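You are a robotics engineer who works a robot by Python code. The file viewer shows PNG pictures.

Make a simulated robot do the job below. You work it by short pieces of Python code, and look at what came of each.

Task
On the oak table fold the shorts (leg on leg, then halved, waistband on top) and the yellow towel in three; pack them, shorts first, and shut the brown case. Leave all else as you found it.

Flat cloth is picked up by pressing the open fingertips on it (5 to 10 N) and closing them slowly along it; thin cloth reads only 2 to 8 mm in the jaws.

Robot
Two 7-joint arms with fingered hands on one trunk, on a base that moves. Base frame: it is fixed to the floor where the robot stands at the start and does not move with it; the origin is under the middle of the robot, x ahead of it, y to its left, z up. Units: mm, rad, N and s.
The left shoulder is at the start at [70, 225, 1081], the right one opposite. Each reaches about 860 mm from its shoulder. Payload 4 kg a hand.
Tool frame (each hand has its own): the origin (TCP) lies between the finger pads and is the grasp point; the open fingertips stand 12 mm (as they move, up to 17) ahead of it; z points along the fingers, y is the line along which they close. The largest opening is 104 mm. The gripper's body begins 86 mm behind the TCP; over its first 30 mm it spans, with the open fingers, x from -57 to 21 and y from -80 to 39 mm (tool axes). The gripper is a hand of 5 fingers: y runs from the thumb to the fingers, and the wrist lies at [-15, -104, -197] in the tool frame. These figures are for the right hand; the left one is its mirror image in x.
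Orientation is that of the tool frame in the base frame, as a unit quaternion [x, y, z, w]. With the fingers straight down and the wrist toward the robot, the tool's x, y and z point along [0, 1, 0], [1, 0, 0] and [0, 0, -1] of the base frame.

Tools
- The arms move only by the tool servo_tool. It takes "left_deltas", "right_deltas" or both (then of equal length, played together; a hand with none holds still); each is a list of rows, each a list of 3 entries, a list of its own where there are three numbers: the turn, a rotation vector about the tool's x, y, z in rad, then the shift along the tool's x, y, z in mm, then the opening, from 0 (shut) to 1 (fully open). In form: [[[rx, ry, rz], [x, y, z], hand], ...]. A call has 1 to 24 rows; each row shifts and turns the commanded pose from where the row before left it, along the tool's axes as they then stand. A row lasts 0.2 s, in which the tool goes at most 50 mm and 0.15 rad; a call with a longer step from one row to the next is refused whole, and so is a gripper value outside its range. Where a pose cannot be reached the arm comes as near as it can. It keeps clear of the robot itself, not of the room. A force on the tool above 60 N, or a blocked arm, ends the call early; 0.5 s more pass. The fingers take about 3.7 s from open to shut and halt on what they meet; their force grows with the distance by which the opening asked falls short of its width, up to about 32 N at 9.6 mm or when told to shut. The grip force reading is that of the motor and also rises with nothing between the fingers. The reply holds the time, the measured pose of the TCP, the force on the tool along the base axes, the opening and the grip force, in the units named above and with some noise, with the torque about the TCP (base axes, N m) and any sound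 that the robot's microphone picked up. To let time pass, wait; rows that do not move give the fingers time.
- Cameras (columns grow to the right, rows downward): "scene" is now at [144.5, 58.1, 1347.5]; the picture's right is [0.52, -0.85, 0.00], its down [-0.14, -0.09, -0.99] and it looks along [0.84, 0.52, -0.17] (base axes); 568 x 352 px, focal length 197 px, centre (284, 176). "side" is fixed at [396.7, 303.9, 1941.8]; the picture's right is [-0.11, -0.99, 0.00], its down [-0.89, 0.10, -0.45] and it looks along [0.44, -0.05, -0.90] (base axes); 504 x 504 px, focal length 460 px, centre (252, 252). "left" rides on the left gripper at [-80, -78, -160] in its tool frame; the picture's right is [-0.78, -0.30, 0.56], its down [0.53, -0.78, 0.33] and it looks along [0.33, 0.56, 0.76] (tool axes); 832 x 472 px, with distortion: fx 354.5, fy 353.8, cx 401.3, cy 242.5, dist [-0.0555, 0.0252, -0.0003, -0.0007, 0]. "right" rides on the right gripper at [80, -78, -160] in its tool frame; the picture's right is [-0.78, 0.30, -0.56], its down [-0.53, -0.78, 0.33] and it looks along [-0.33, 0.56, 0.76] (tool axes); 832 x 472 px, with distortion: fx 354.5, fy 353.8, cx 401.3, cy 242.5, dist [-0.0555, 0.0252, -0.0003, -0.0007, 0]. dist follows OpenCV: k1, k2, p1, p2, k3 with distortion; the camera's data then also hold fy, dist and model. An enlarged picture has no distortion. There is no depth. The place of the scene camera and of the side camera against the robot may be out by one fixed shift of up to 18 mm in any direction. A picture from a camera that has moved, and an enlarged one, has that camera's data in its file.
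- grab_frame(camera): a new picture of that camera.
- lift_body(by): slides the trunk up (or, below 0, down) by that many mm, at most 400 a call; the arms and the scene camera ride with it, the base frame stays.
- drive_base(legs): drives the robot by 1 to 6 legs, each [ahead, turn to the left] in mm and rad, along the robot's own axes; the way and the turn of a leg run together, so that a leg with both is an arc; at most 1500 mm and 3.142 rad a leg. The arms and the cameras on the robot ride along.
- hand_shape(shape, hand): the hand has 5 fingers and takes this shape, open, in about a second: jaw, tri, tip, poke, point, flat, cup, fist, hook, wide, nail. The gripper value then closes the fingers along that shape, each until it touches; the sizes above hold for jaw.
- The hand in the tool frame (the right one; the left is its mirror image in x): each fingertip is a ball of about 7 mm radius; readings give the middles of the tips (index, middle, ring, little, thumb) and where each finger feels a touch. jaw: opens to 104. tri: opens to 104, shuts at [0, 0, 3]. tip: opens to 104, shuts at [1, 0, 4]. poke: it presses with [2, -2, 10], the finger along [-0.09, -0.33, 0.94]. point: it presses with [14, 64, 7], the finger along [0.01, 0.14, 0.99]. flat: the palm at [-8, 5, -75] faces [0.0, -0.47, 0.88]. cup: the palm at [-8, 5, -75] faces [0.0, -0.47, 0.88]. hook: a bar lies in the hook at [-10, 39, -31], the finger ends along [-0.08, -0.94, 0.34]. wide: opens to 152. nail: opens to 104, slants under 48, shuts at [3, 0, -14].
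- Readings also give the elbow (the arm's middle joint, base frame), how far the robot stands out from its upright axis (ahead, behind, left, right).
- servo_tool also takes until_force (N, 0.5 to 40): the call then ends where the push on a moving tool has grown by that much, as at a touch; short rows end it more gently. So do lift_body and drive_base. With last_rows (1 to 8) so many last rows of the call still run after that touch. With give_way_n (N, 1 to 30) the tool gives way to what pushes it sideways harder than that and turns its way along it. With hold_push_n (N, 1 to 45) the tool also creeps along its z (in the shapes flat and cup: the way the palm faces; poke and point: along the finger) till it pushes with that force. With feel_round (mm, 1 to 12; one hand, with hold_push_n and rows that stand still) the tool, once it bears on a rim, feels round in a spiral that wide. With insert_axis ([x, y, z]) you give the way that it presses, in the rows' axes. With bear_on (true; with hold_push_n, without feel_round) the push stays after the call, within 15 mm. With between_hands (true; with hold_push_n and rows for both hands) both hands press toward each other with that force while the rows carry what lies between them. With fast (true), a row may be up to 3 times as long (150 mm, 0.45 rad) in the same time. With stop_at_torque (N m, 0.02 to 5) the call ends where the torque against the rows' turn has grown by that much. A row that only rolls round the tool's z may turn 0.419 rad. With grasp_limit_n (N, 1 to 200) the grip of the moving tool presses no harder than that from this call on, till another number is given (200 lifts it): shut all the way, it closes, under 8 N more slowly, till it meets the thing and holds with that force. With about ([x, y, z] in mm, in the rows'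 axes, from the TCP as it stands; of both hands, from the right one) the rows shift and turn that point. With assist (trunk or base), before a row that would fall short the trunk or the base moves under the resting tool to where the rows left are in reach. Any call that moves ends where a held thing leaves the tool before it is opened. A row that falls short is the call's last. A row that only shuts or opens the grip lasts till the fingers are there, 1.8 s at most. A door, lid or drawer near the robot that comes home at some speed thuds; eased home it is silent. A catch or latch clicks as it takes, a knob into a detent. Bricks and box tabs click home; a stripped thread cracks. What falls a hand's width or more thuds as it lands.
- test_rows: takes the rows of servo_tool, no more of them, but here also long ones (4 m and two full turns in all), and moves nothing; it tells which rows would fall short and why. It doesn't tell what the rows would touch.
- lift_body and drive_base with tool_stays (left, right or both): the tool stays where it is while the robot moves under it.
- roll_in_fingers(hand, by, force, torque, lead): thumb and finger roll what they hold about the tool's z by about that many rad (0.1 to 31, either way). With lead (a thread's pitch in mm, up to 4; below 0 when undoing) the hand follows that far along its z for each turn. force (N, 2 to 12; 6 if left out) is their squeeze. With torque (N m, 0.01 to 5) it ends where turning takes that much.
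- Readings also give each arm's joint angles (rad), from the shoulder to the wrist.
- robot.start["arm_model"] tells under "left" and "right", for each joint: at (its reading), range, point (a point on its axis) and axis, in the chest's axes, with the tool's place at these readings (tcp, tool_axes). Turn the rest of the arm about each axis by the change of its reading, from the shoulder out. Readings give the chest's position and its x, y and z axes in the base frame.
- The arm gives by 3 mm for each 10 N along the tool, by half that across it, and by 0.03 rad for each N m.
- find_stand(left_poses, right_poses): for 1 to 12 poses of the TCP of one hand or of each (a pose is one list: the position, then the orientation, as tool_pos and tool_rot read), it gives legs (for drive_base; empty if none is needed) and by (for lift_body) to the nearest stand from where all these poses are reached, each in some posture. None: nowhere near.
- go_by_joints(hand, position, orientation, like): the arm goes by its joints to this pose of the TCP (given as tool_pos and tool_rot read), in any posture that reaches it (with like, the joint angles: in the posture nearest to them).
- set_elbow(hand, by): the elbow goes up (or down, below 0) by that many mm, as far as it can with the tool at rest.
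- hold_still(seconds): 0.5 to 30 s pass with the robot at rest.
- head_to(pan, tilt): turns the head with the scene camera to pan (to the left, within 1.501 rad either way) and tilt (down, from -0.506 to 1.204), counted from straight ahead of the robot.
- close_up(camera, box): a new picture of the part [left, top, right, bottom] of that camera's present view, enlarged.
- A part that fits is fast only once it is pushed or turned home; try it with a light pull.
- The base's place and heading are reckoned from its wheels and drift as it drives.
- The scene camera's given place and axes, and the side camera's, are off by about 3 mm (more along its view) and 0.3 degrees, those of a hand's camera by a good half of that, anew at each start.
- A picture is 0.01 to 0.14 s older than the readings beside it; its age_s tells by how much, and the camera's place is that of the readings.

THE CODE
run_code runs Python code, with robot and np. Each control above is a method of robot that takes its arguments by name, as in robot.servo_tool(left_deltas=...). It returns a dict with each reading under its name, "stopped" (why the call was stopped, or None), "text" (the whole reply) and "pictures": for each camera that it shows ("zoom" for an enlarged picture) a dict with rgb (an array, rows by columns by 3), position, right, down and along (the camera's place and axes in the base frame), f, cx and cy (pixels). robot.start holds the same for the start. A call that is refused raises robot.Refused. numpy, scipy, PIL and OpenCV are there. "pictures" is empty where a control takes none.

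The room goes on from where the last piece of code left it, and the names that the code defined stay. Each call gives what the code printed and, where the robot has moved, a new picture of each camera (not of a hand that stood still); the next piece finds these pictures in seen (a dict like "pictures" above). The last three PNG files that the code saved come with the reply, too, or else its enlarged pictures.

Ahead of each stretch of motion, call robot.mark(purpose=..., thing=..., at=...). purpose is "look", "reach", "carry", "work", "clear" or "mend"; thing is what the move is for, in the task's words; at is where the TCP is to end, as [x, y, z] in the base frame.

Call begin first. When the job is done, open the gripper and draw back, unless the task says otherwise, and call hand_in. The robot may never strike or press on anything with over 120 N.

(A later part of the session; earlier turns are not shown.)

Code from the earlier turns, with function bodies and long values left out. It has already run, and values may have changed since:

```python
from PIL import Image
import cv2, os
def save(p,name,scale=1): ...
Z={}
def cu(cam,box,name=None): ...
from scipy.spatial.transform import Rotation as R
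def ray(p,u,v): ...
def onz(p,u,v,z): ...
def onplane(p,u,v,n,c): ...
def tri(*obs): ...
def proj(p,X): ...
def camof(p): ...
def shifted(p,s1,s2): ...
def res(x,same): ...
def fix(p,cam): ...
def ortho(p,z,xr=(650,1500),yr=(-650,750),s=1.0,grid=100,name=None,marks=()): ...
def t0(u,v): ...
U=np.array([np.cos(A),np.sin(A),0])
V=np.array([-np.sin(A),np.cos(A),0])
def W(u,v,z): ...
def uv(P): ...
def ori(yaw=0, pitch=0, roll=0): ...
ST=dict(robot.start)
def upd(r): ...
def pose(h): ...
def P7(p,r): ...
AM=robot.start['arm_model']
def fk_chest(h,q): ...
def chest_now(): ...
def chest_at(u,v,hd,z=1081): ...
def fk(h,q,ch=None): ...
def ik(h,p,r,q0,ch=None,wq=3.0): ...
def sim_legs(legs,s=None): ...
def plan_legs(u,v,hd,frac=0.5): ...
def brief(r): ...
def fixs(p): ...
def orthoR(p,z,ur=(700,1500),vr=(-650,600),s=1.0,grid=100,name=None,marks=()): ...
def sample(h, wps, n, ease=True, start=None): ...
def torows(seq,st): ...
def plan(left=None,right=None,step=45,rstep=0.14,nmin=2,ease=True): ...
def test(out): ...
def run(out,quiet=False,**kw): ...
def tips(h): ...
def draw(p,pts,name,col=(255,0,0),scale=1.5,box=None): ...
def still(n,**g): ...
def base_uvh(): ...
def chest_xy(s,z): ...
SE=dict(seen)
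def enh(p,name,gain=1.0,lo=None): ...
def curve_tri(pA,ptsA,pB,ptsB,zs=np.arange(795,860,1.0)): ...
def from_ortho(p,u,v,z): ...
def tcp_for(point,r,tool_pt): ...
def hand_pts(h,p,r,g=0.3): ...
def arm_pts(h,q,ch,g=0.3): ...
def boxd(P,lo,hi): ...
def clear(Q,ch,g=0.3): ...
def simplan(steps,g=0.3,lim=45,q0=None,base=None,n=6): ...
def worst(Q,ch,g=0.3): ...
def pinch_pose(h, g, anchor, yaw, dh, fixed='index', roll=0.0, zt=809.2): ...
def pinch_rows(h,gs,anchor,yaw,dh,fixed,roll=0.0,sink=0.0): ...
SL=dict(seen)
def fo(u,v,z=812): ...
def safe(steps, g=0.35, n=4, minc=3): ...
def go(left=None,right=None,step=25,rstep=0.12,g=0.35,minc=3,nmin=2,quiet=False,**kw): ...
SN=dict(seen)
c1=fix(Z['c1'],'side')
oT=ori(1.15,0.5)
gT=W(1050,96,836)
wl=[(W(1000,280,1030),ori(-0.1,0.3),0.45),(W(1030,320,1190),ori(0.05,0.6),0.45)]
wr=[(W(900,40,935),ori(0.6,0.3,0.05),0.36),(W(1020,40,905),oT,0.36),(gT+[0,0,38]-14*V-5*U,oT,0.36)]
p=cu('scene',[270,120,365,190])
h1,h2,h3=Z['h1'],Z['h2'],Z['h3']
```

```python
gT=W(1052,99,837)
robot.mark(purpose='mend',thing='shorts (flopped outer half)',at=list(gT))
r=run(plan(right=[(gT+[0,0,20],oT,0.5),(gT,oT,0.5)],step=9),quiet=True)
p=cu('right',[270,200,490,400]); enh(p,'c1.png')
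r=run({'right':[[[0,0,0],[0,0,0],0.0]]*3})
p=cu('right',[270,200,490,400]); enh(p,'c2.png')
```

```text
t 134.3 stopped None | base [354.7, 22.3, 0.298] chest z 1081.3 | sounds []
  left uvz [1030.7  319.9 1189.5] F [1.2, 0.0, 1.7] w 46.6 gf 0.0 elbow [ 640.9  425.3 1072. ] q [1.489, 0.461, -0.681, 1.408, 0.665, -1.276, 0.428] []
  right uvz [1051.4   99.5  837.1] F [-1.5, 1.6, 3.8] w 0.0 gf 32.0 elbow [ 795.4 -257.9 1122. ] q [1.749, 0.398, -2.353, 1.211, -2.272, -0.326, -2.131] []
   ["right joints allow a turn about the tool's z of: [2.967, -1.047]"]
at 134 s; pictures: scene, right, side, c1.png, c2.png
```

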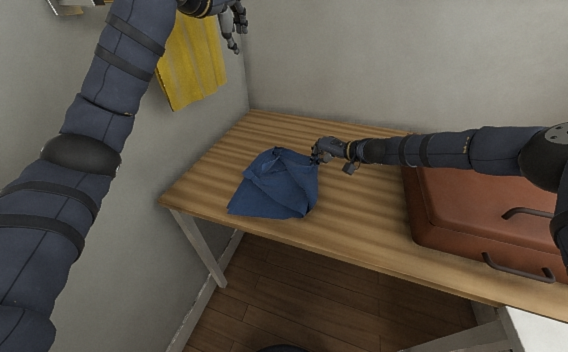

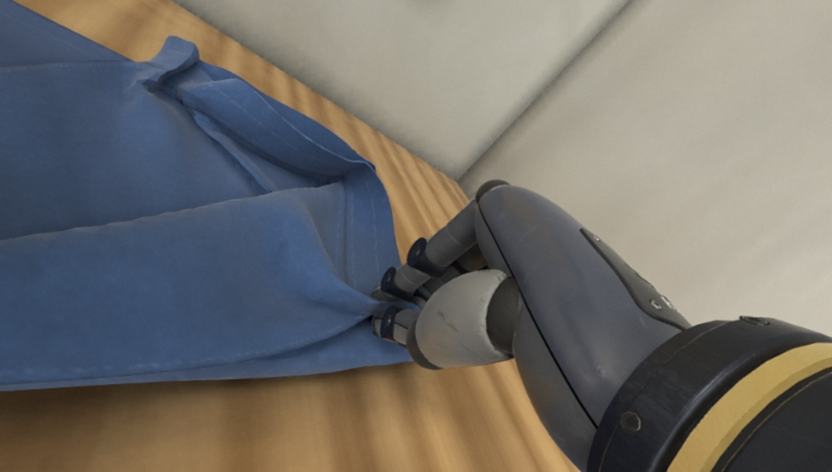

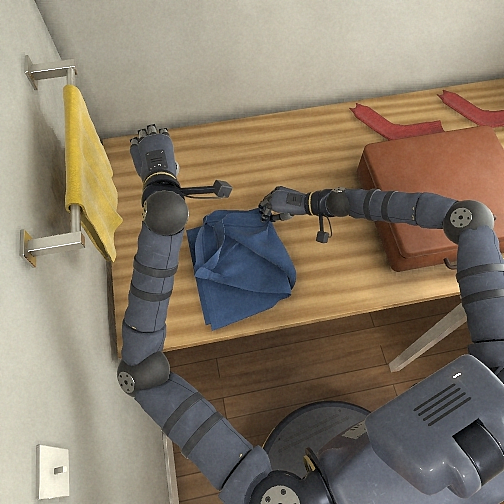

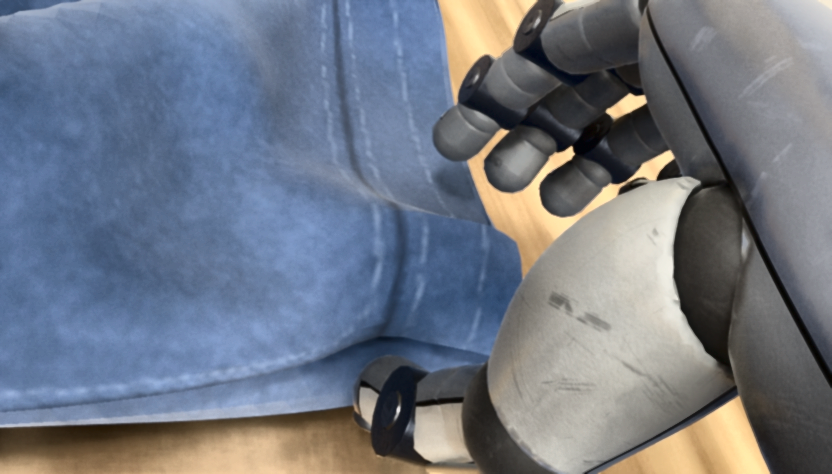

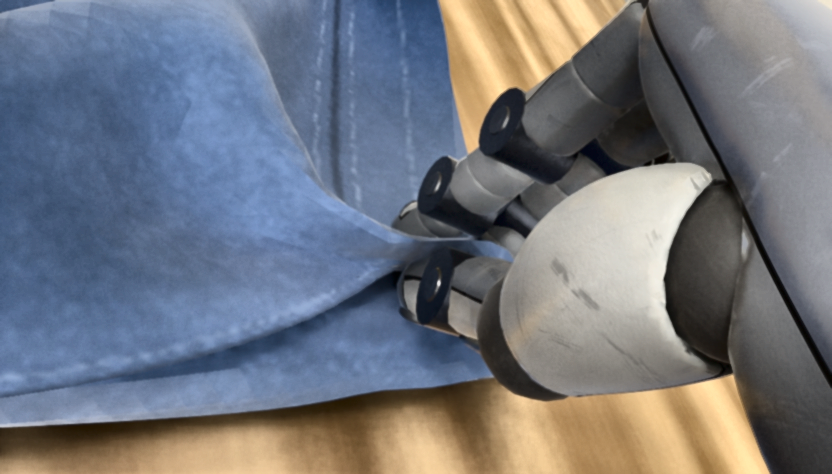

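```python
robot.mark(purpose='mend',thing='shorts (flopped outer half)',at=list(W(945,282,845)))
wr=[(W(1035,125,878),ori(1.17,0.42),0),(W(993,190,912),ori(1.22,0.28),0),(W(958,255,885),ori(1.27,0.12),0),(W(945,281,848),ori(1.3,0.03),0)]
r=go(right=wr,step=16)
p=cu('side',[170,190,310,330],'c1'); orthoR(fix(p,'side'),820,(760,1160),(20,380),name='o1.png',s=2.4,grid=50)
p=cu('scene',[220,130,370,250]); enh(p,'c2.png')
```

```text
servo base [ 355.3   -9.  1081.3] 0.21 near: {}
    left tcp [1033.  314. 1190.] elb [ 643.  421. 1072.] wr [ 835.  319. 1295.] err 0 q [ 1.49  0.46 -0.68  1.41  0.66 -1.28  0.43]
    right tcp [945. 281. 848.] elb [ 752.  -72. 1180.] wr [ 919.  141. 1028.] err 48.1 q [ 1.94 -0.21 -2.57  1.04 -2.86 -0.37 -1.06]
NOT RUN: clearance
at 134 s; pictures: c1.png, o1.png, c2.png
```

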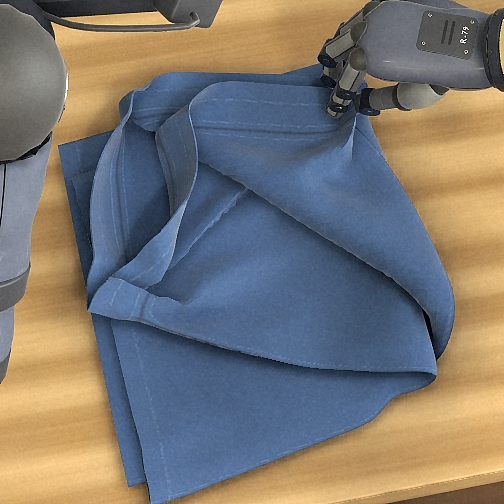

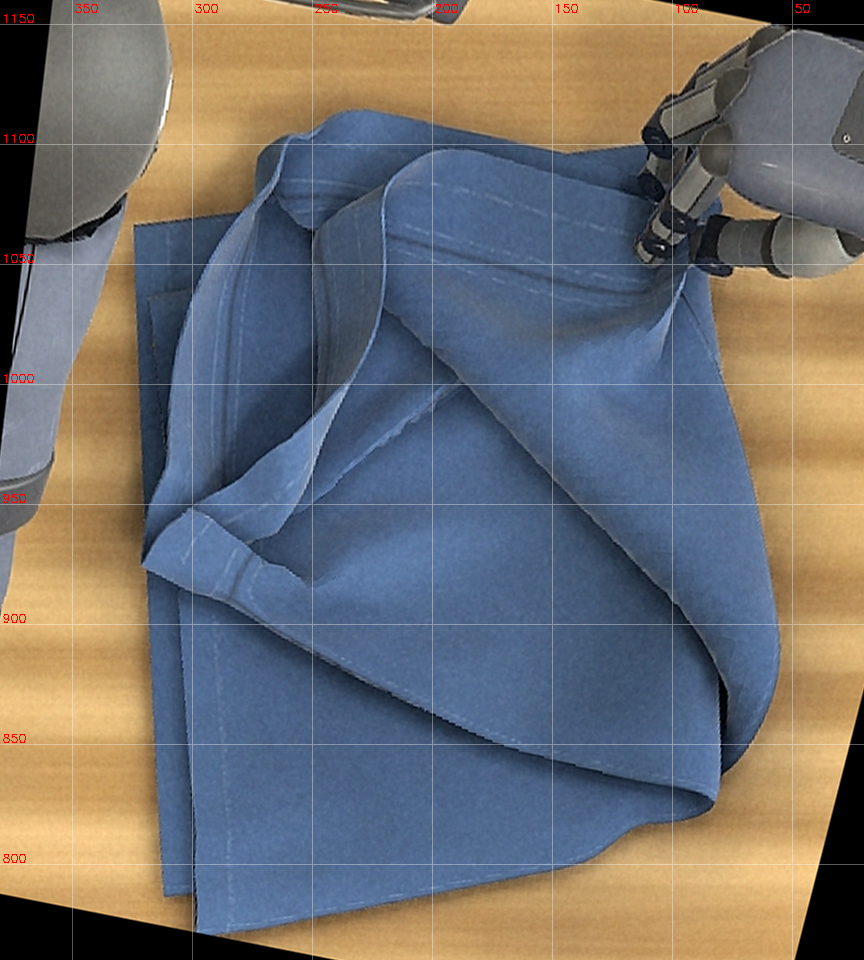

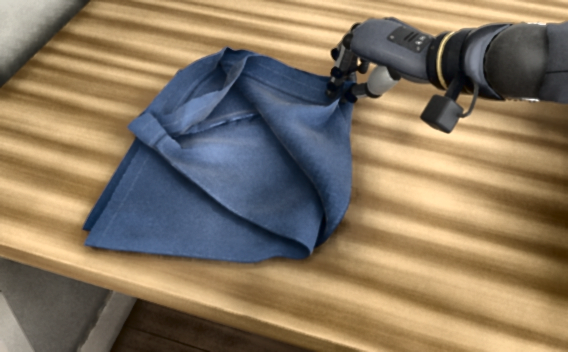

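```python
P_=[W(1035,125,878),W(993,190,912),W(958,255,885),W(945,281,848)]
for ors in ([(1.17,.42),(1.22,.28),(1.27,.12),(1.3,.03)],[(0.95,.5),(0.85,.4),(0.95,.2),(1.05,.08)],[(0.9,.52),(0.9,.35),(1.1,.12),(1.25,.03)]):
    wr=[(p,ori(*o),0) for p,o in zip(P_,ors)]
    simplan([('servo',{'right':wr})],n=5)
    t=test(plan(right=wr,step=16))
```

```text
servo base [ 355.3   -9.  1081.3] 0.21 near: {}
    left tcp [1033.  314. 1190.] elb [ 643.  421. 1072.] wr [ 835.  319. 1295.] err 0 q [ 1.49  0.46 -0.68  1.41  0.66 -1.28  0.43]
    right tcp [945. 281. 848.] elb [ 752.  -72. 1180.] wr [ 919.  141. 1028.] err 48.1 q [ 1.94 -0.21 -2.57  1.04 -2.86 -0.37 -1.06]
TEST 20 rows: right hand would fall short: row 15, 17, 19 (row 15: joint 3, 5 at its end (1 is at the shoulder); short by 7.0 mm and 0.035 rad; another posture of the arm reaches the last pose; with assist the robot looks for a place from which the rows are in reach)
right fingertips at the last pose, as now bent (base frame): [[911.0, 367.0, 845.0], [929.0, 362.0, 844.0], [943.0, 358.0, 848.0], [959.0, 355.0, 860.0], [916.0, 355.0, 845.0]]
servo base [ 355.3   -9.  1081.3] 0.21 near: {'r:table': 43}
    left tcp [1033.  314. 1190.] elb [ 643.  421. 1072.] wr [ 835.  319. 1295.] err 0 q [ 1.49  0.46 -0.68  1.41  0.66 -1.28  0.43]
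    right tcp [945. 281. 848.] elb [ 785. -114. 1094.] wr [ 898.  170. 1036.] err 0.0 q [ 1.63 -0.04 -1.84  1.03 -1.6   0.67 -2.81]
TEST 22 rows: every row is in reach
right fingertips at the last pose, as now bent (base frame): [[912.0, 368.0, 845.0], [929.0, 359.0, 845.0], [941.0, 351.0, 848.0], [956.0, 345.0, 860.0], [914.0, 355.0, 845.0]]
servo base [ 355.3   -9.  1081.3] 0.21 near: {'r:table': 42}
    left tcp [1033.  314. 1190.] elb [ 643.  421. 1072.] wr [ 835.  319. 1295.] err 0 q [ 1.49  0.46 -0.68  1.41  0.66 -1.28  0.43]
    right tcp [945. 281. 848.] elb [ 788. -121. 1087.] wr [ 895.  166. 1039.] err 37.4 q [ 1.6  -0.02 -1.77  1.06 -1.57  0.71 -3.  ]
TEST 26 rows: right hand would fall short: row 12, 13 (row 12: joint 7 at its end (1 is at the shoulder); short by 23.0 mm and 0.087 rad; another posture of the arm reaches the last pose; with assist the robot looks for a place from which the rows are in reach)
right fingertips at the last pose, as now bent (base frame): [[911.0, 367.0, 845.0], [930.0, 362.0, 845.0], [943.0, 356.0, 849.0], [958.0, 353.0, 861.0], [916.0, 355.0, 845.0]]
at 134 s; pictures: scene, side
```

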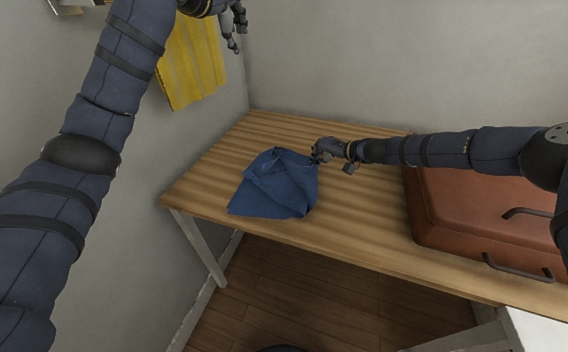

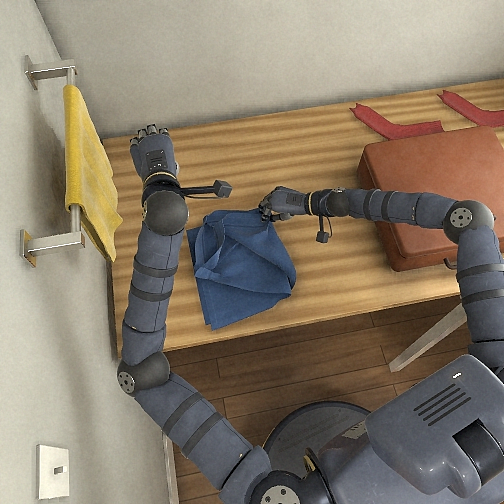

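```python
P_[-1]=W(944,284,848)
wr=[(p,ori(*o),0) for p,o in zip(P_,[(0.95,.5),(0.85,.4),(0.95,.2),(1.05,.08)])]
r=go(right=wr,step=18)
p=cu('side',[170,190,310,330],'c1'); orthoR(fix(p,'side'),820,(760,1160),(20,380),name='o1.png',s=2.4,grid=50)
p=cu('scene',[220,130,370,250]); enh(p,'c2.png')
```

```text
servo base [ 355.3   -9.  1081.3] 0.21 near: {'r:table': 44}
    left tcp [1033.  314. 1190.] elb [ 643.  421. 1072.] wr [ 835.  319. 1295.] err 0 q [ 1.49  0.46 -0.68  1.41  0.66 -1.28  0.43]
    right tcp [944. 284. 848.] elb [ 784. -111. 1094.] wr [ 897.  172. 1036.] err 0.1 q [ 1.63 -0.05 -1.84  1.02 -1.6   0.67 -2.81]
t 138.7 stopped None | base [354.7, 22.3, 0.298] chest z 1081.3 | sounds []
  left uvz [1030.7  319.9 1189.5] F [0.4, 0.3, 0.5] w 46.6 gf 0.1 elbow [ 640.9  425.3 1072. ] q [1.489, 0.461, -0.681, 1.408, 0.665, -1.276, 0.428] []
  right uvz [943.7 283.8 848.5] F [0.5, -0.3, 3.0] w 0.0 gf 31.6 elbow [ 786.1 -113.5 1092. ] q [1.618, -0.024, -1.819, 1.051, -1.635, 0.674, -2.794] []
   ["right joints allow a turn about the tool's z of: [1.222, 0.0]"]
at 139 s; pictures: scene, right, side, c1.png, o1.png, c2.png
```

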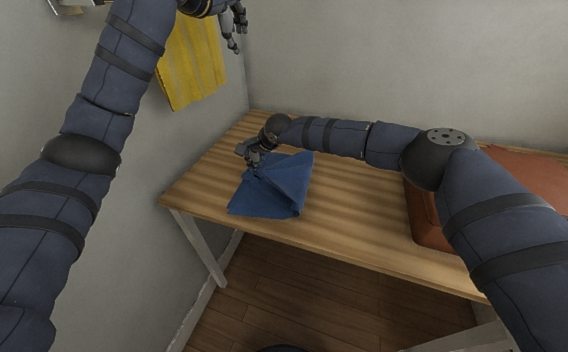

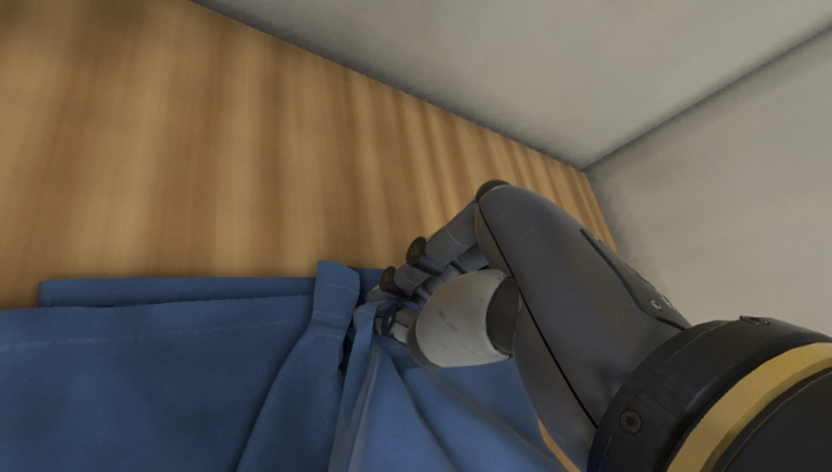

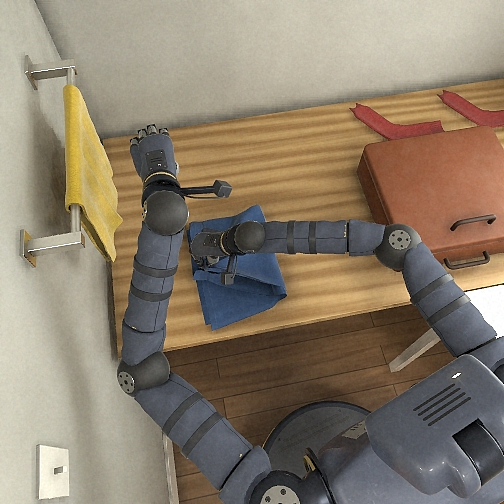

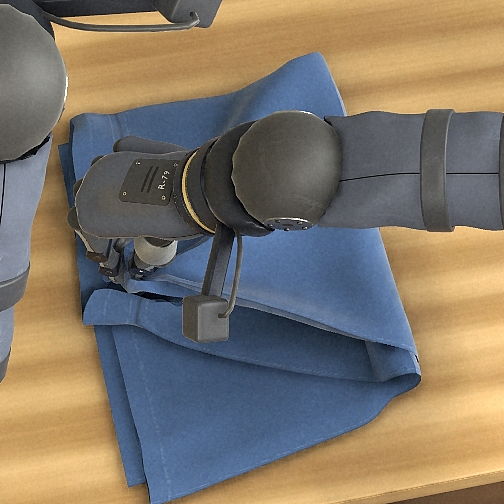

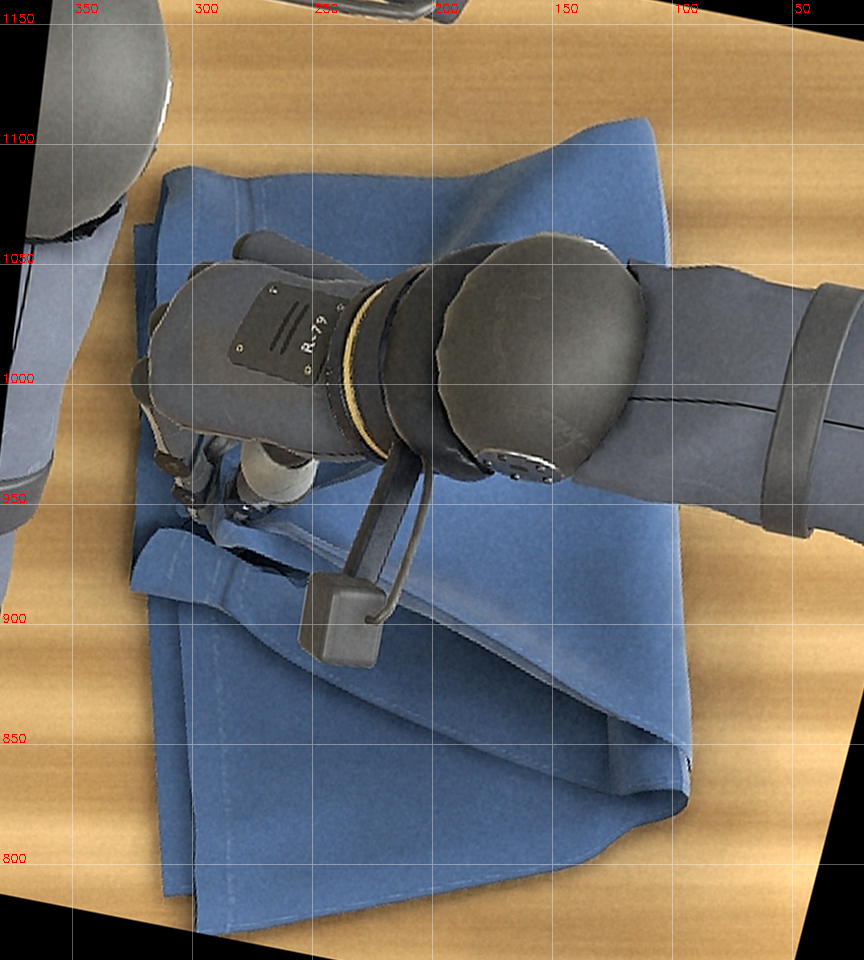

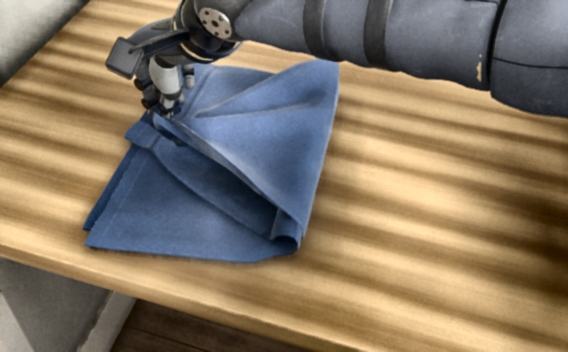

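```python
robot.mark(purpose='clear',thing='shorts',at=list(W(950,130,960)))
pr,rr=pose('right')
r=run(plan(right=[(W(940,283,842),rr,0.0)],step=5),quiet=True)
r=run({'right':[[[0,0,0],[0,0,0],0.3]]},quiet=True)
r=go(right=[(W(938,280,880),ori(1.0,0.1),0.4),(W(940,110,965),ori(0.6,0.15),0.6)],step=28)
p=cu('side',[170,190,310,330],'c1'); orthoR(fix(p,'side'),820,(760,1160),(20,380),name='o1.png',s=2.4,grid=50)
p=cu('scene',[220,130,370,250]); enh(p,'c2.png')
```

```text
servo base [ 355.3   -9.  1081.3] 0.21 near: {}
    left tcp [1033.  314. 1190.] elb [ 643.  421. 1072.] wr [ 835.  319. 1295.] err 0 q [ 1.49  0.46 -0.68  1.41  0.66 -1.28  0.43]
    right tcp [940. 110. 965.] elb [ 774. -277. 1196.] wr [ 839.   23. 1144.] err 0.0 q [ 1.97  0.44 -1.89  1.74 -1.95  0.92 -2.01]
t 144.1 stopped None | base [354.7, 22.3, 0.298] chest z 1080.1 | sounds []
  left uvz [1030.6  320.  1189.5] F [0.2, 0.8, 1.2] w 46.6 gf 0.0 elbow [ 640.9  425.3 1072. ] q [1.491, 0.459, -0.681, 1.407, 0.665, -1.278, 0.426] []
  right uvz [940.7 110.4 965.7] F [-0.8, 2.7, 0.1] w 61.3 gf 0.0 elbow [ 772.7 -276.  1198. ] q [1.988, 0.456, -1.901, 1.745, -1.934, 0.904, -2.025] []
   ["right joints allow a turn about the tool's z of: [2.618, -0.524]"]
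at 144 s; pictures: scene, right, side, c1.png, o1.png, c2.png
```

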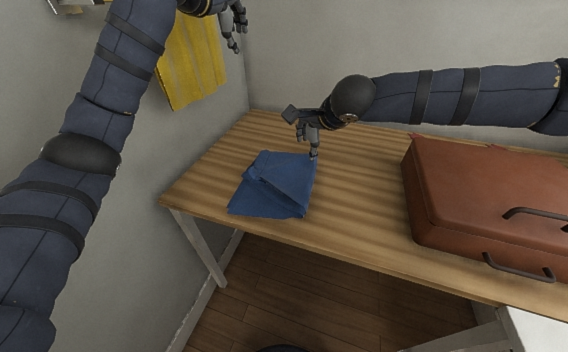

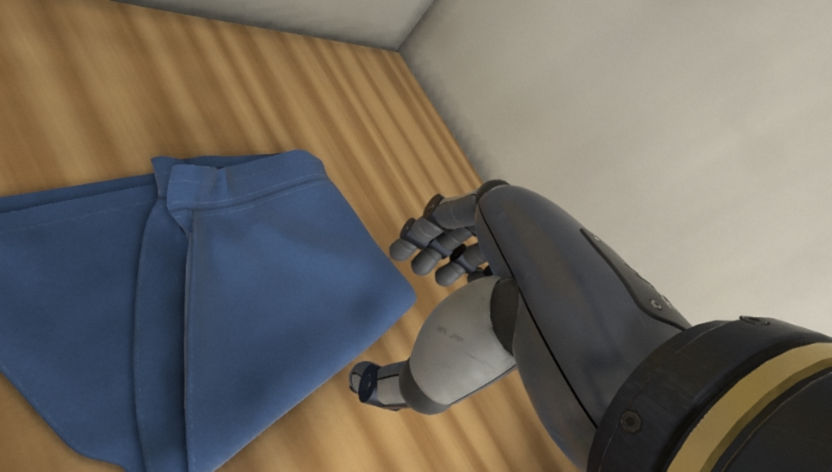

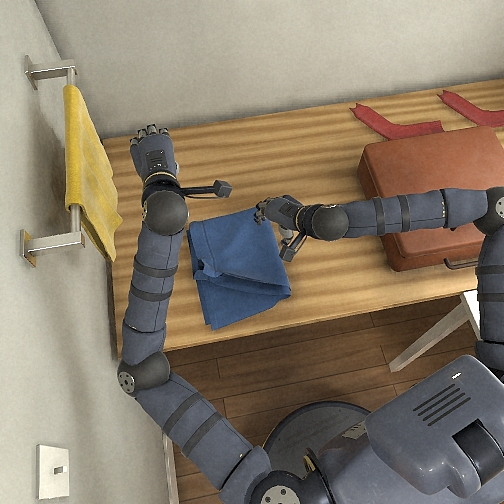

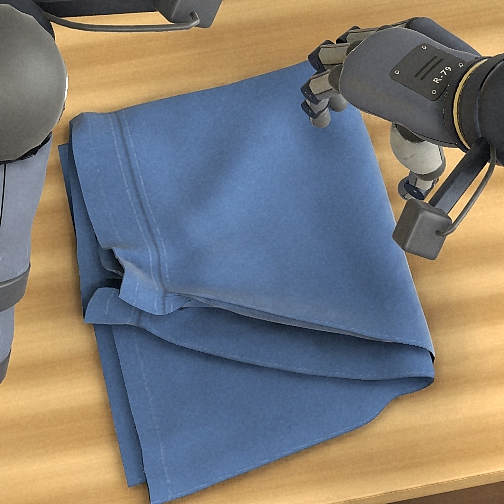

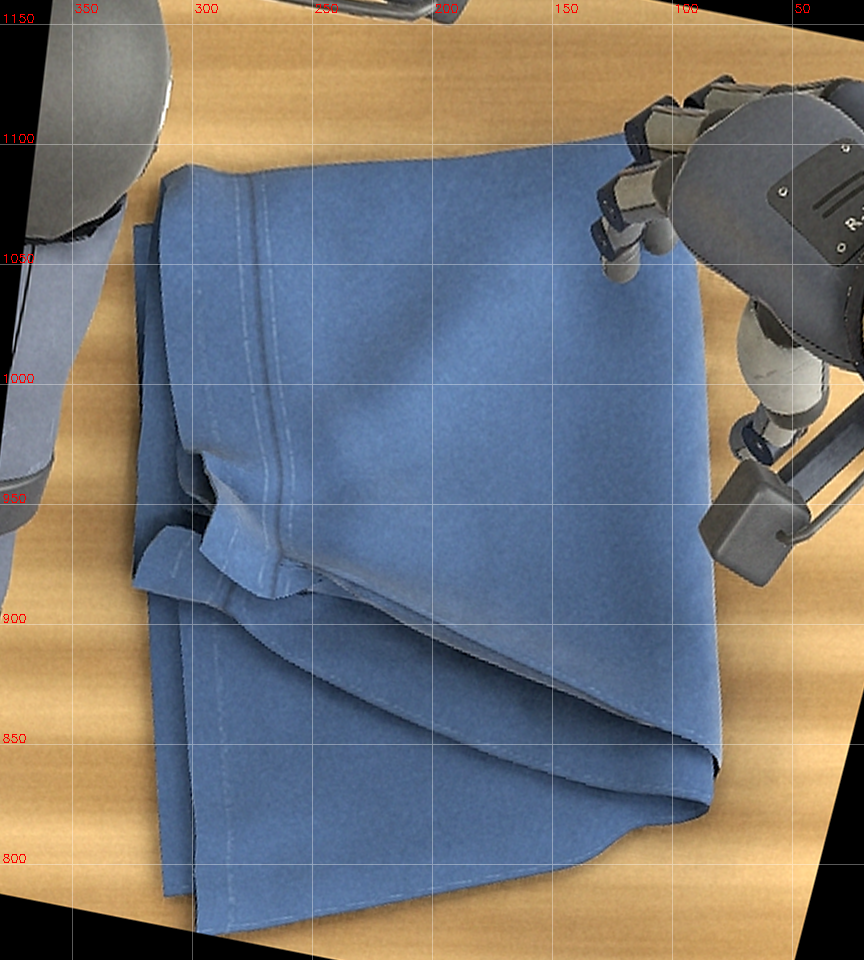

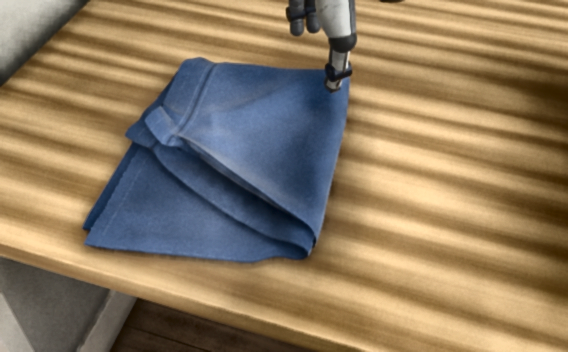

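```python
SP=dict(seen)
def crop(p,box,name,scale=4,e=True):
    im=p['rgb'][box[1]:box[3],box[0]:box[2]]
    im=cv2.resize(im,None,fx=scale,fy=scale,interpolation=cv2.INTER_CUBIC)
    Image.fromarray(im).save(name)
    return lambda u,v:(p,box[0]+(u+.5)/scale-.5,box[1]+(v+.5)/scale-.5)
cE=crop(SE['left'],(0,60,250,220),'c1.png')
p=cu('side',[55,120,165,270]); Z['t1']=fix(p,'side'); enh(p,'c2.png')
cL=crop(fixs(SL['scene']),(60,0,240,150),'c3.png',5)
```

```text
at 144 s; pictures: c1.png, c2.png, c3.png
```

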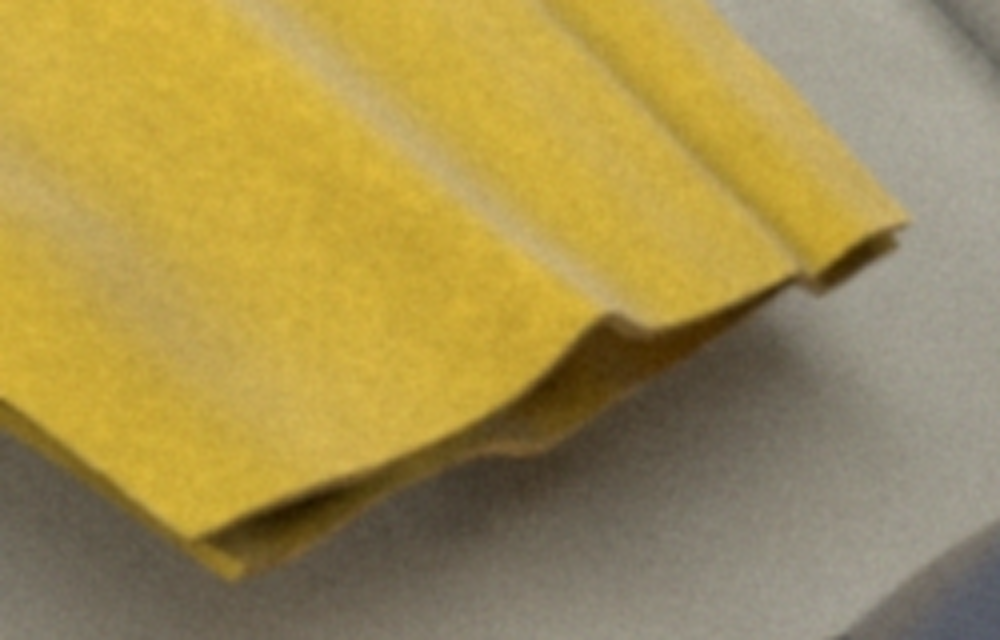

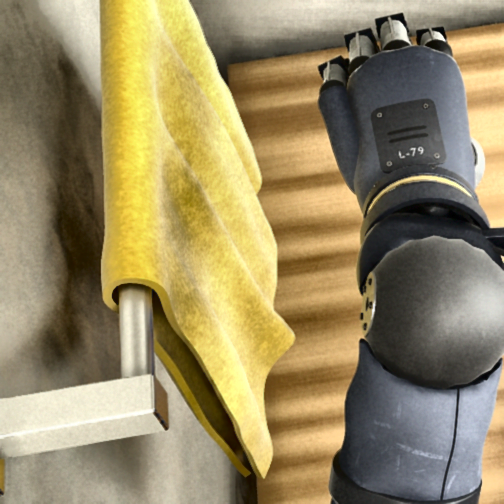

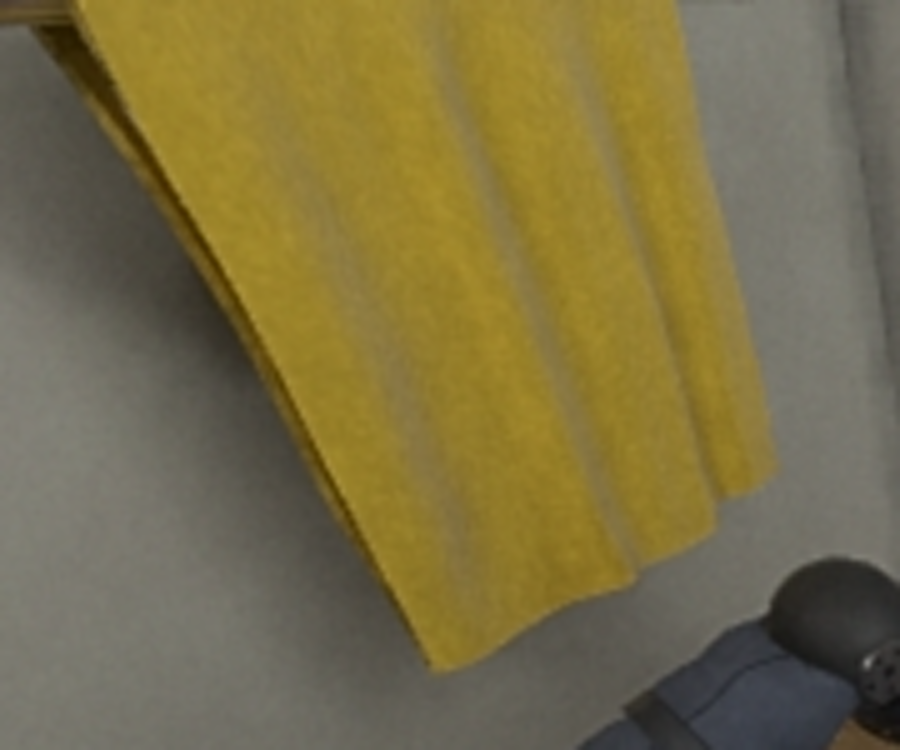

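```python
t1=Z['t1']
for nm,ob in {'front near corner':[cE(190,538),(t1,264,476),cL(437,671)],
 'back near corner':[cE(235,578),(t1,249,474)],
 'crest1':[cE(607,315),(t1,295,340),cL(636,578)],
 'crest2':[cE(795,272),(t1,277,250),cL(716,535)],
 'valley2':[cE(818,280),cL(722,500)],
 'far corner':[cE(908,222),cL(777,470)],
 'top near':[(t1,135,283),cL(72,5)],
 }.items():
    X,e=tri(*ob); print(nm,uv(X),e)
zb=1040
for nm,pts in {'front':[(190,538),(260,510),(340,478),(420,447),(500,405),(560,355),(607,315),(650,332),(720,308),(795,272),(818,280),(850,248),(880,230),(908,222)],'back':[(235,578),(290,562),(360,508),(420,477),(480,450),(540,452),(620,400),(700,345),(770,300),(820,292),(895,245)]}.items():
    print(nm,[tuple(uv(onz(*cE(u,v),zb))[:2].round(0).tolist()) for u,v in pts])
print(uv(SE['left']['position']))
```

```text
front near corner [ 893.3  472.2 1041.6] [2.1, 3.2, 4.2]
back near corner [ 898.5  484.8 1036.4] [1.2, 1.2]
crest1 [ 993.3  444.6 1041.5] [1.4, 5.8, 5.4]
crest2 [1071.2  452.4 1033.6] [3.0, 5.4, 4.4]
valley2 [1105.1  468.4 1037.2] [2.5, 2.5]
far corner [1152.9  459.1 1039.1] [1.4, 1.4]
top near [ 899.8  480.2 1262.6] [1.9, 1.9]
front [(885.0, 462.0), (900.0, 463.0), (920.0, 465.0), (943.0, 467.0), (965.0, 464.0), (976.0, 449.0), (985.0, 437.0), (1017.0, 459.0), (1051.0, 464.0), (1087.0, 462.0), (1114.0, 478.0), (1118.0, 463.0), (1133.0, 458.0), (1155.0, 462.0)]
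back [(907.0, 495.0), (923.0, 501.0), (936.0, 488.0), (952.0, 486.0), (972.0, 487.0), (1006.0, 510.0), (1032.0, 500.0), (1059.0, 486.0), (1086.0, 476.0), (1126.0, 490.0), (1164.0, 478.0)]
[667.8 155.1 934.8]
at 144 s; pictures: none, as the robot has not moved
```

```python
def all_ik(h,p,r,ch,n=25,seed=0):
    rng=np.random.default_rng(seed); lo,hi=np.array(AM[h]['range']).T; out=[]
    for i in range(n):
        q,e,er=ik(h,p,r,rng.uniform(lo,hi),ch,wq=0.3)
        if e<1 and er<0.01: out.append(q)
    return out
def oA(th,tw): # fingers forward and up by th, turned toward the wall by tw
    return ori(np.pi/2,0,-(np.pi/2+th))*R.from_rotvec([-tw,0,0])
print(np.array([uv(oA(0.5,0.25).apply(a)*100) for a in np.eye(3)]))
ch=chest_at(455,12,0.21,1080)
for q in sorted(all_ik('right',W(912,472,1062),oA(0.5,0.25),ch),key=lambda q:(q[5]>0,q[2])):
    pts=fk('right',q,ch)[2]; print(q.round(2),uv(pts[3]).round(0),uv(pts[5]).round(0))
```

```text
[[ 47.9   0.  -87.8]
 [-21.7  96.9 -11.9]
 [ 85.   24.7  46.5]]
at 144 s; pictures: none, as the robot has not moved
```

```python
for bb in((430,20,0.55),(420,30,0.7)):
    ch=chest_at(*bb,1080); print(bb)
    for q in sorted(all_ik('right',W(912,472,1062),oA(0.5,0.25),ch,n=20),key=lambda q:(q[5]>0,q[2])):
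        pts=fk('right',q,ch)[2]; print('  ',q.round(2),uv(pts[3]).round(0),uv(pts[5]).round(0))
```

```text
(430, 20, 0.55)
   [ 2.15 -0.4  -2.55  1.53  0.13 -1.34  0.79] [ 755.  119. 1231.] [760. 322. 996.]
   [ 2.15 -0.4  -2.55  1.53  0.13 -1.34  0.79] [ 755.  119. 1231.] [760. 322. 996.]
   [ 1.25  0.05 -1.46  1.53 -0.63 -1.05 -0.31] [873.  33. 979.] [760. 322. 996.]
   [ 0.54 -0.4  -0.59  1.53 -0.76 -0.41 -1.34] [678.  71. 832.] [760. 322. 996.]
   [ 0.54 -0.4  -0.59  1.53 -0.76 -0.41 -1.34] [678.  71. 832.] [760. 322. 996.]
   [ 0.54 -0.4  -0.59  1.53 -0.76 -0.41 -1.34] [678.  71. 832.] [760. 322. 996.]
   [ 1.76 -0.05 -2.06  1.53  2.86  1.3  -2.92] [ 865.   64. 1134.] [760. 322. 996.]
   [ 0.54 -0.4  -0.59  1.53  2.38  0.41  1.81] [678.  71. 832.] [760. 322. 996.]
(420, 30, 0.7)
   [ 2.15 -0.17 -2.57  1.71  0.07 -1.45  0.73] [ 789.  135. 1242.] [760. 322. 996.]
   [ 2.15 -0.17 -2.57  1.71  0.07 -1.45  0.73] [ 789.  135. 1242.] [760. 322. 996.]
   [ 2.15 -0.17 -2.57  1.71  0.07 -1.45  0.73] [ 789.  135. 1242.] [760. 322. 996.]
   [ 1.22  0.28 -1.42  1.71 -0.62 -1.12 -0.36] [897.  44. 973.] [760. 322. 996.]
   [ 0.47 -0.33 -0.43  1.71 -0.59 -0.43 -1.59] [663.  91. 812.] [760. 322. 996.]
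   [ 0.44 -0.4  -0.37  1.71 -0.5  -0.39 -1.75] [642.  98. 815.] [760. 322. 996.]
   [ 0.44 -0.4  -0.37  1.71 -0.5  -0.39 -1.76] [641.  99. 815.] [760. 322. 996.]
   [ 0.44 -0.4  -0.37  1.71 -0.5  -0.39 -1.76] [641.  99. 815.] [760. 322. 996.]
   [ 0.44 -0.4  -0.37  1.71  2.64  0.39  1.4 ] [643.  98. 815.] [760. 322. 996.]
at 144 s; pictures: none, as the robot has not moved
```

```python
oS=ori(0.7,0.01)
robot.mark(purpose='reach',thing='shorts (folded)',at=list(W(955,183,825)))
print(safe([('servo',{'right':[(W(955,183,825),oS,1)]}),('servo',{'right':[(W(958,310,825),oS,1)]})],g=1))
r=go(right=[(W(952,170,890),oS,0.95),(W(955,183,838),oS,0.95)],step=20,g=1)
r=run(still(8,right=0.95),hold_push_n=6.5)
print([uv(t) for t in tips('right')])
```

```text
servo base [ 355.3   -9.  1080.1] 0.21 near: {'r:table': 40}
    left tcp [1032.  313. 1190.] elb [ 644.  420. 1072.] wr [ 835.  318. 1294.] err 0 q [ 1.49  0.46 -0.68  1.41  0.66 -1.28  0.43]
    right tcp [955. 183. 825.] elb [ 797. -180. 1117.] wr [ 883.  103. 1021.] err 0.0 q [ 1.71  0.16 -1.96  1.35 -1.9   0.77 -2.19]
servo base [ 355.3   -9.  1080.1] 0.21 near: {'r:table': 40}
    left tcp [1032.  313. 1190.] elb [ 644.  420. 1072.] wr [ 835.  318. 1294.] err 0 q [ 1.49  0.46 -0.68  1.41  0.66 -1.28  0.43]
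    right tcp [958. 310. 825.] elb [ 755.  -46. 1077.] wr [ 886.  230. 1021.] err 0.1 q [ 1.58 -0.27 -1.87  0.74 -1.74  0.82 -2.46]
True
servo base [ 355.3   -9.  1080.1] 0.21 near: {}
    left tcp [1032.  313. 1190.] elb [ 644.  420. 1072.] wr [ 835.  318. 1294.] err 0 q [ 1.49  0.46 -0.68  1.41  0.66 -1.28  0.43]
    right tcp [955. 183. 838.] elb [ 796. -181. 1124.] wr [ 883.  103. 1034.] err 0.0 q [ 1.73  0.16 -1.95  1.36 -1.88  0.79 -2.21]
t 146.5 stopped None | base [354.7, 22.3, 0.298] chest z 1080.2 | sounds []
  left uvz [1030.7  319.9 1189.5] F [0.1, 0.3, 1.2] w 46.6 gf 0.0 elbow [ 640.9  425.3 1072. ] q [1.491, 0.459, -0.681, 1.407, 0.665, -1.278, 0.426] []
  right uvz [956.  182.9 838.1] F [-0.7, 0.4, 1.5] w 94.1 gf 0.1 elbow [ 797.1 -181.8 1123. ] q [1.724, 0.18, -1.948, 1.372, -1.888, 0.792, -2.206] []
   ["right joints allow a turn about the tool's z of: [1.571, -0.349]"]
t 148.3 stopped None | base [354.7, 22.3, 0.298] chest z 1080.1 | sounds []
  left uvz [1030.7  320.  1189.4] F [0.3, 0.6, 1.3] w 46.6 gf 0.1 elbow [ 640.9  425.3 1072. ] q [1.491, 0.459, -0.681, 1.407, 0.665, -1.278, 0.426] []
  right uvz [956.1 183.2 828.9] F [-2.4, 0.3, 2.1] w 94.1 gf 0.1 elbow [ 797.3 -179.8 1118. ] q [1.71, 0.176, -1.955, 1.367, -1.906, 0.782, -2.196] []
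   ["right joints allow a turn about the tool's z of: [1.571, -0.349]"]
[array([994.1, 225.2, 825.9]), array([1006.3,  211.1,  825.5]), array([1017.2,  199. ,  830.1]), array([1026.2,  186.3,  847.8]), array([912.4, 147.1, 826.6])]
at 148 s; pictures: scene, right, side
```

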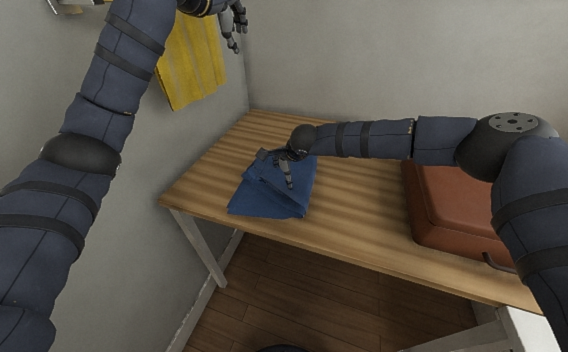

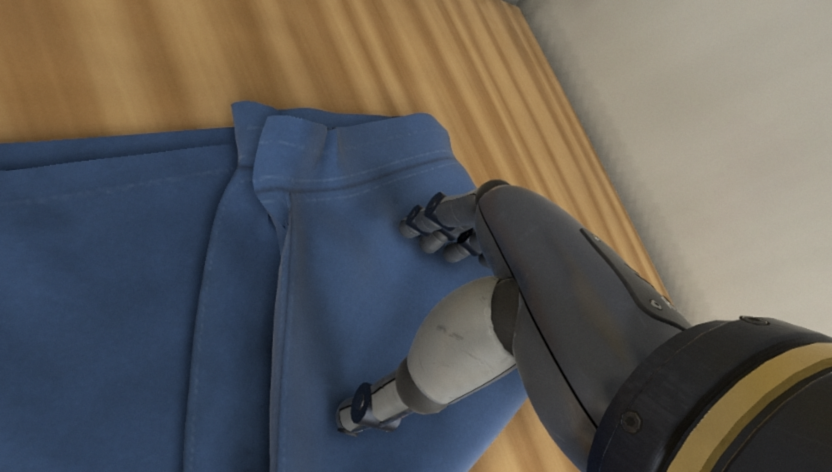

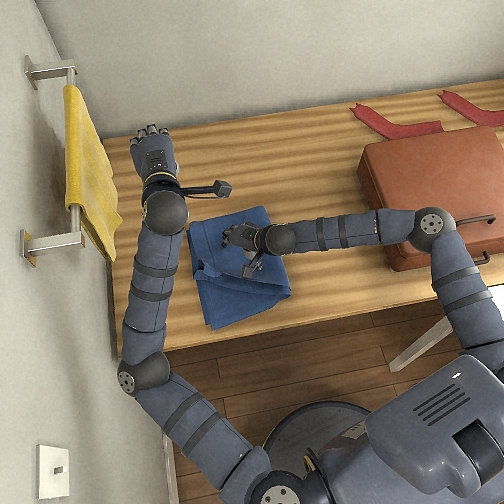

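```python
r=run(still(8,right=0.95),hold_push_n=7)
pr,rr=pose('right')
if ST['right_contact_force'][2]>4:
    robot.mark(purpose='work',thing='shorts (making room for the towel)',at=list(pr+125*V+3*U))
    r=run(plan(right=[(pr+125*V+4*U,rr,0.95)],step=10),hold_push_n=6)
    p=cu('side',[120,185,280,345],'c1'); orthoR(fix(p,'side'),815,(740,1160),(130,520),name='o1.png',s=2.2,grid=50)
```

```text
t 150.4 stopped None | base [354.7, 22.3, 0.298] chest z 1080.2 | sounds []
  left uvz [1030.3  319.8 1189.7] F [0.1, 0.4, 1.3] w 46.6 gf 0.1 elbow [ 640.9  425.3 1072. ] q [1.491, 0.459, -0.681, 1.407, 0.665, -1.278, 0.426] []
  right uvz [956.1 182.9 820.1] F [-1.1, 0.9, 3.9] w 93.6 gf 0.0 elbow [ 797.4 -178.8 1113. ] q [1.695, 0.173, -1.962, 1.361, -1.925, 0.77, -2.183] []
   ["right joints allow a turn about the tool's z of: [1.571, -0.349]"]
at 150 s; pictures: scene, right, side
```

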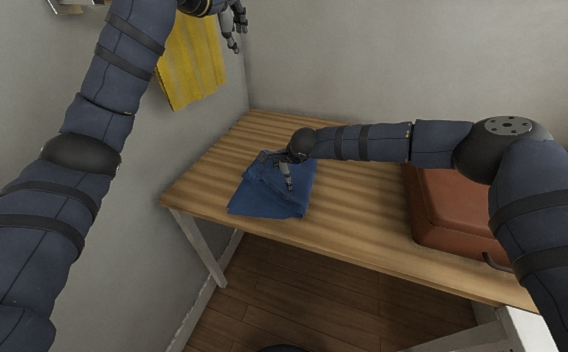

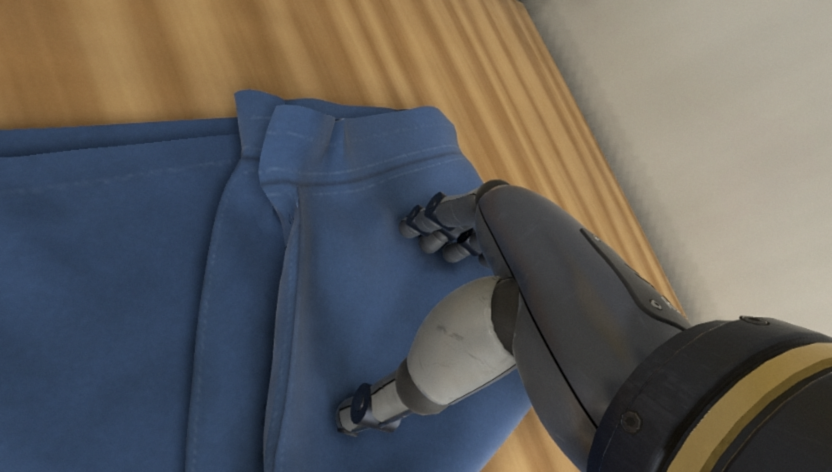

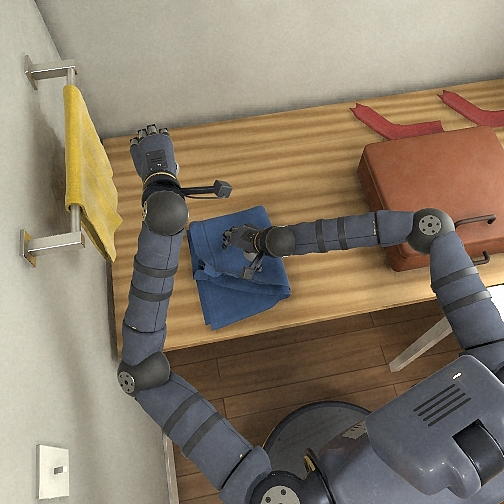

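```python
pr,rr=pose('right')
robot.mark(purpose='work',thing='shorts (making room for the towel)',at=list(pr+125*V+3*U))
o=plan(right=[(pr+40*V+1*U,rr,0.95)],step=10); o['right']=still(3,right=0.95)['right']+o['right']
r=run(o,hold_push_n=7)
p=cu('side',[150,185,310,345],'c1'); orthoR(fix(p,'side'),815,(740,1160),(60,450),name='o1.png',s=2.2,grid=50)
```

```text
t 152.7 stopped None | base [354.7, 22.3, 0.298] chest z 1080.2 | sounds []
  left uvz [1030.   319.1 1190.1] F [0.3, 0.4, 1.2] w 46.6 gf 0.1 elbow [ 640.9  425.3 1072. ] q [1.491, 0.459, -0.681, 1.407, 0.665, -1.278, 0.426] []
  right uvz [958.4 221.6 818.9] F [-2.3, -1.9, 7.1] w 89.9 gf 0.1 elbow [ 792.7 -140.2 1104. ] q [1.663, 0.056, -1.943, 1.213, -1.89, 0.78, -2.222] []
   ["right joints allow a turn about the tool's z of: [1.222, -0.349]"]
at 153 s; pictures: scene, right, side, c1.png, o1.png
```

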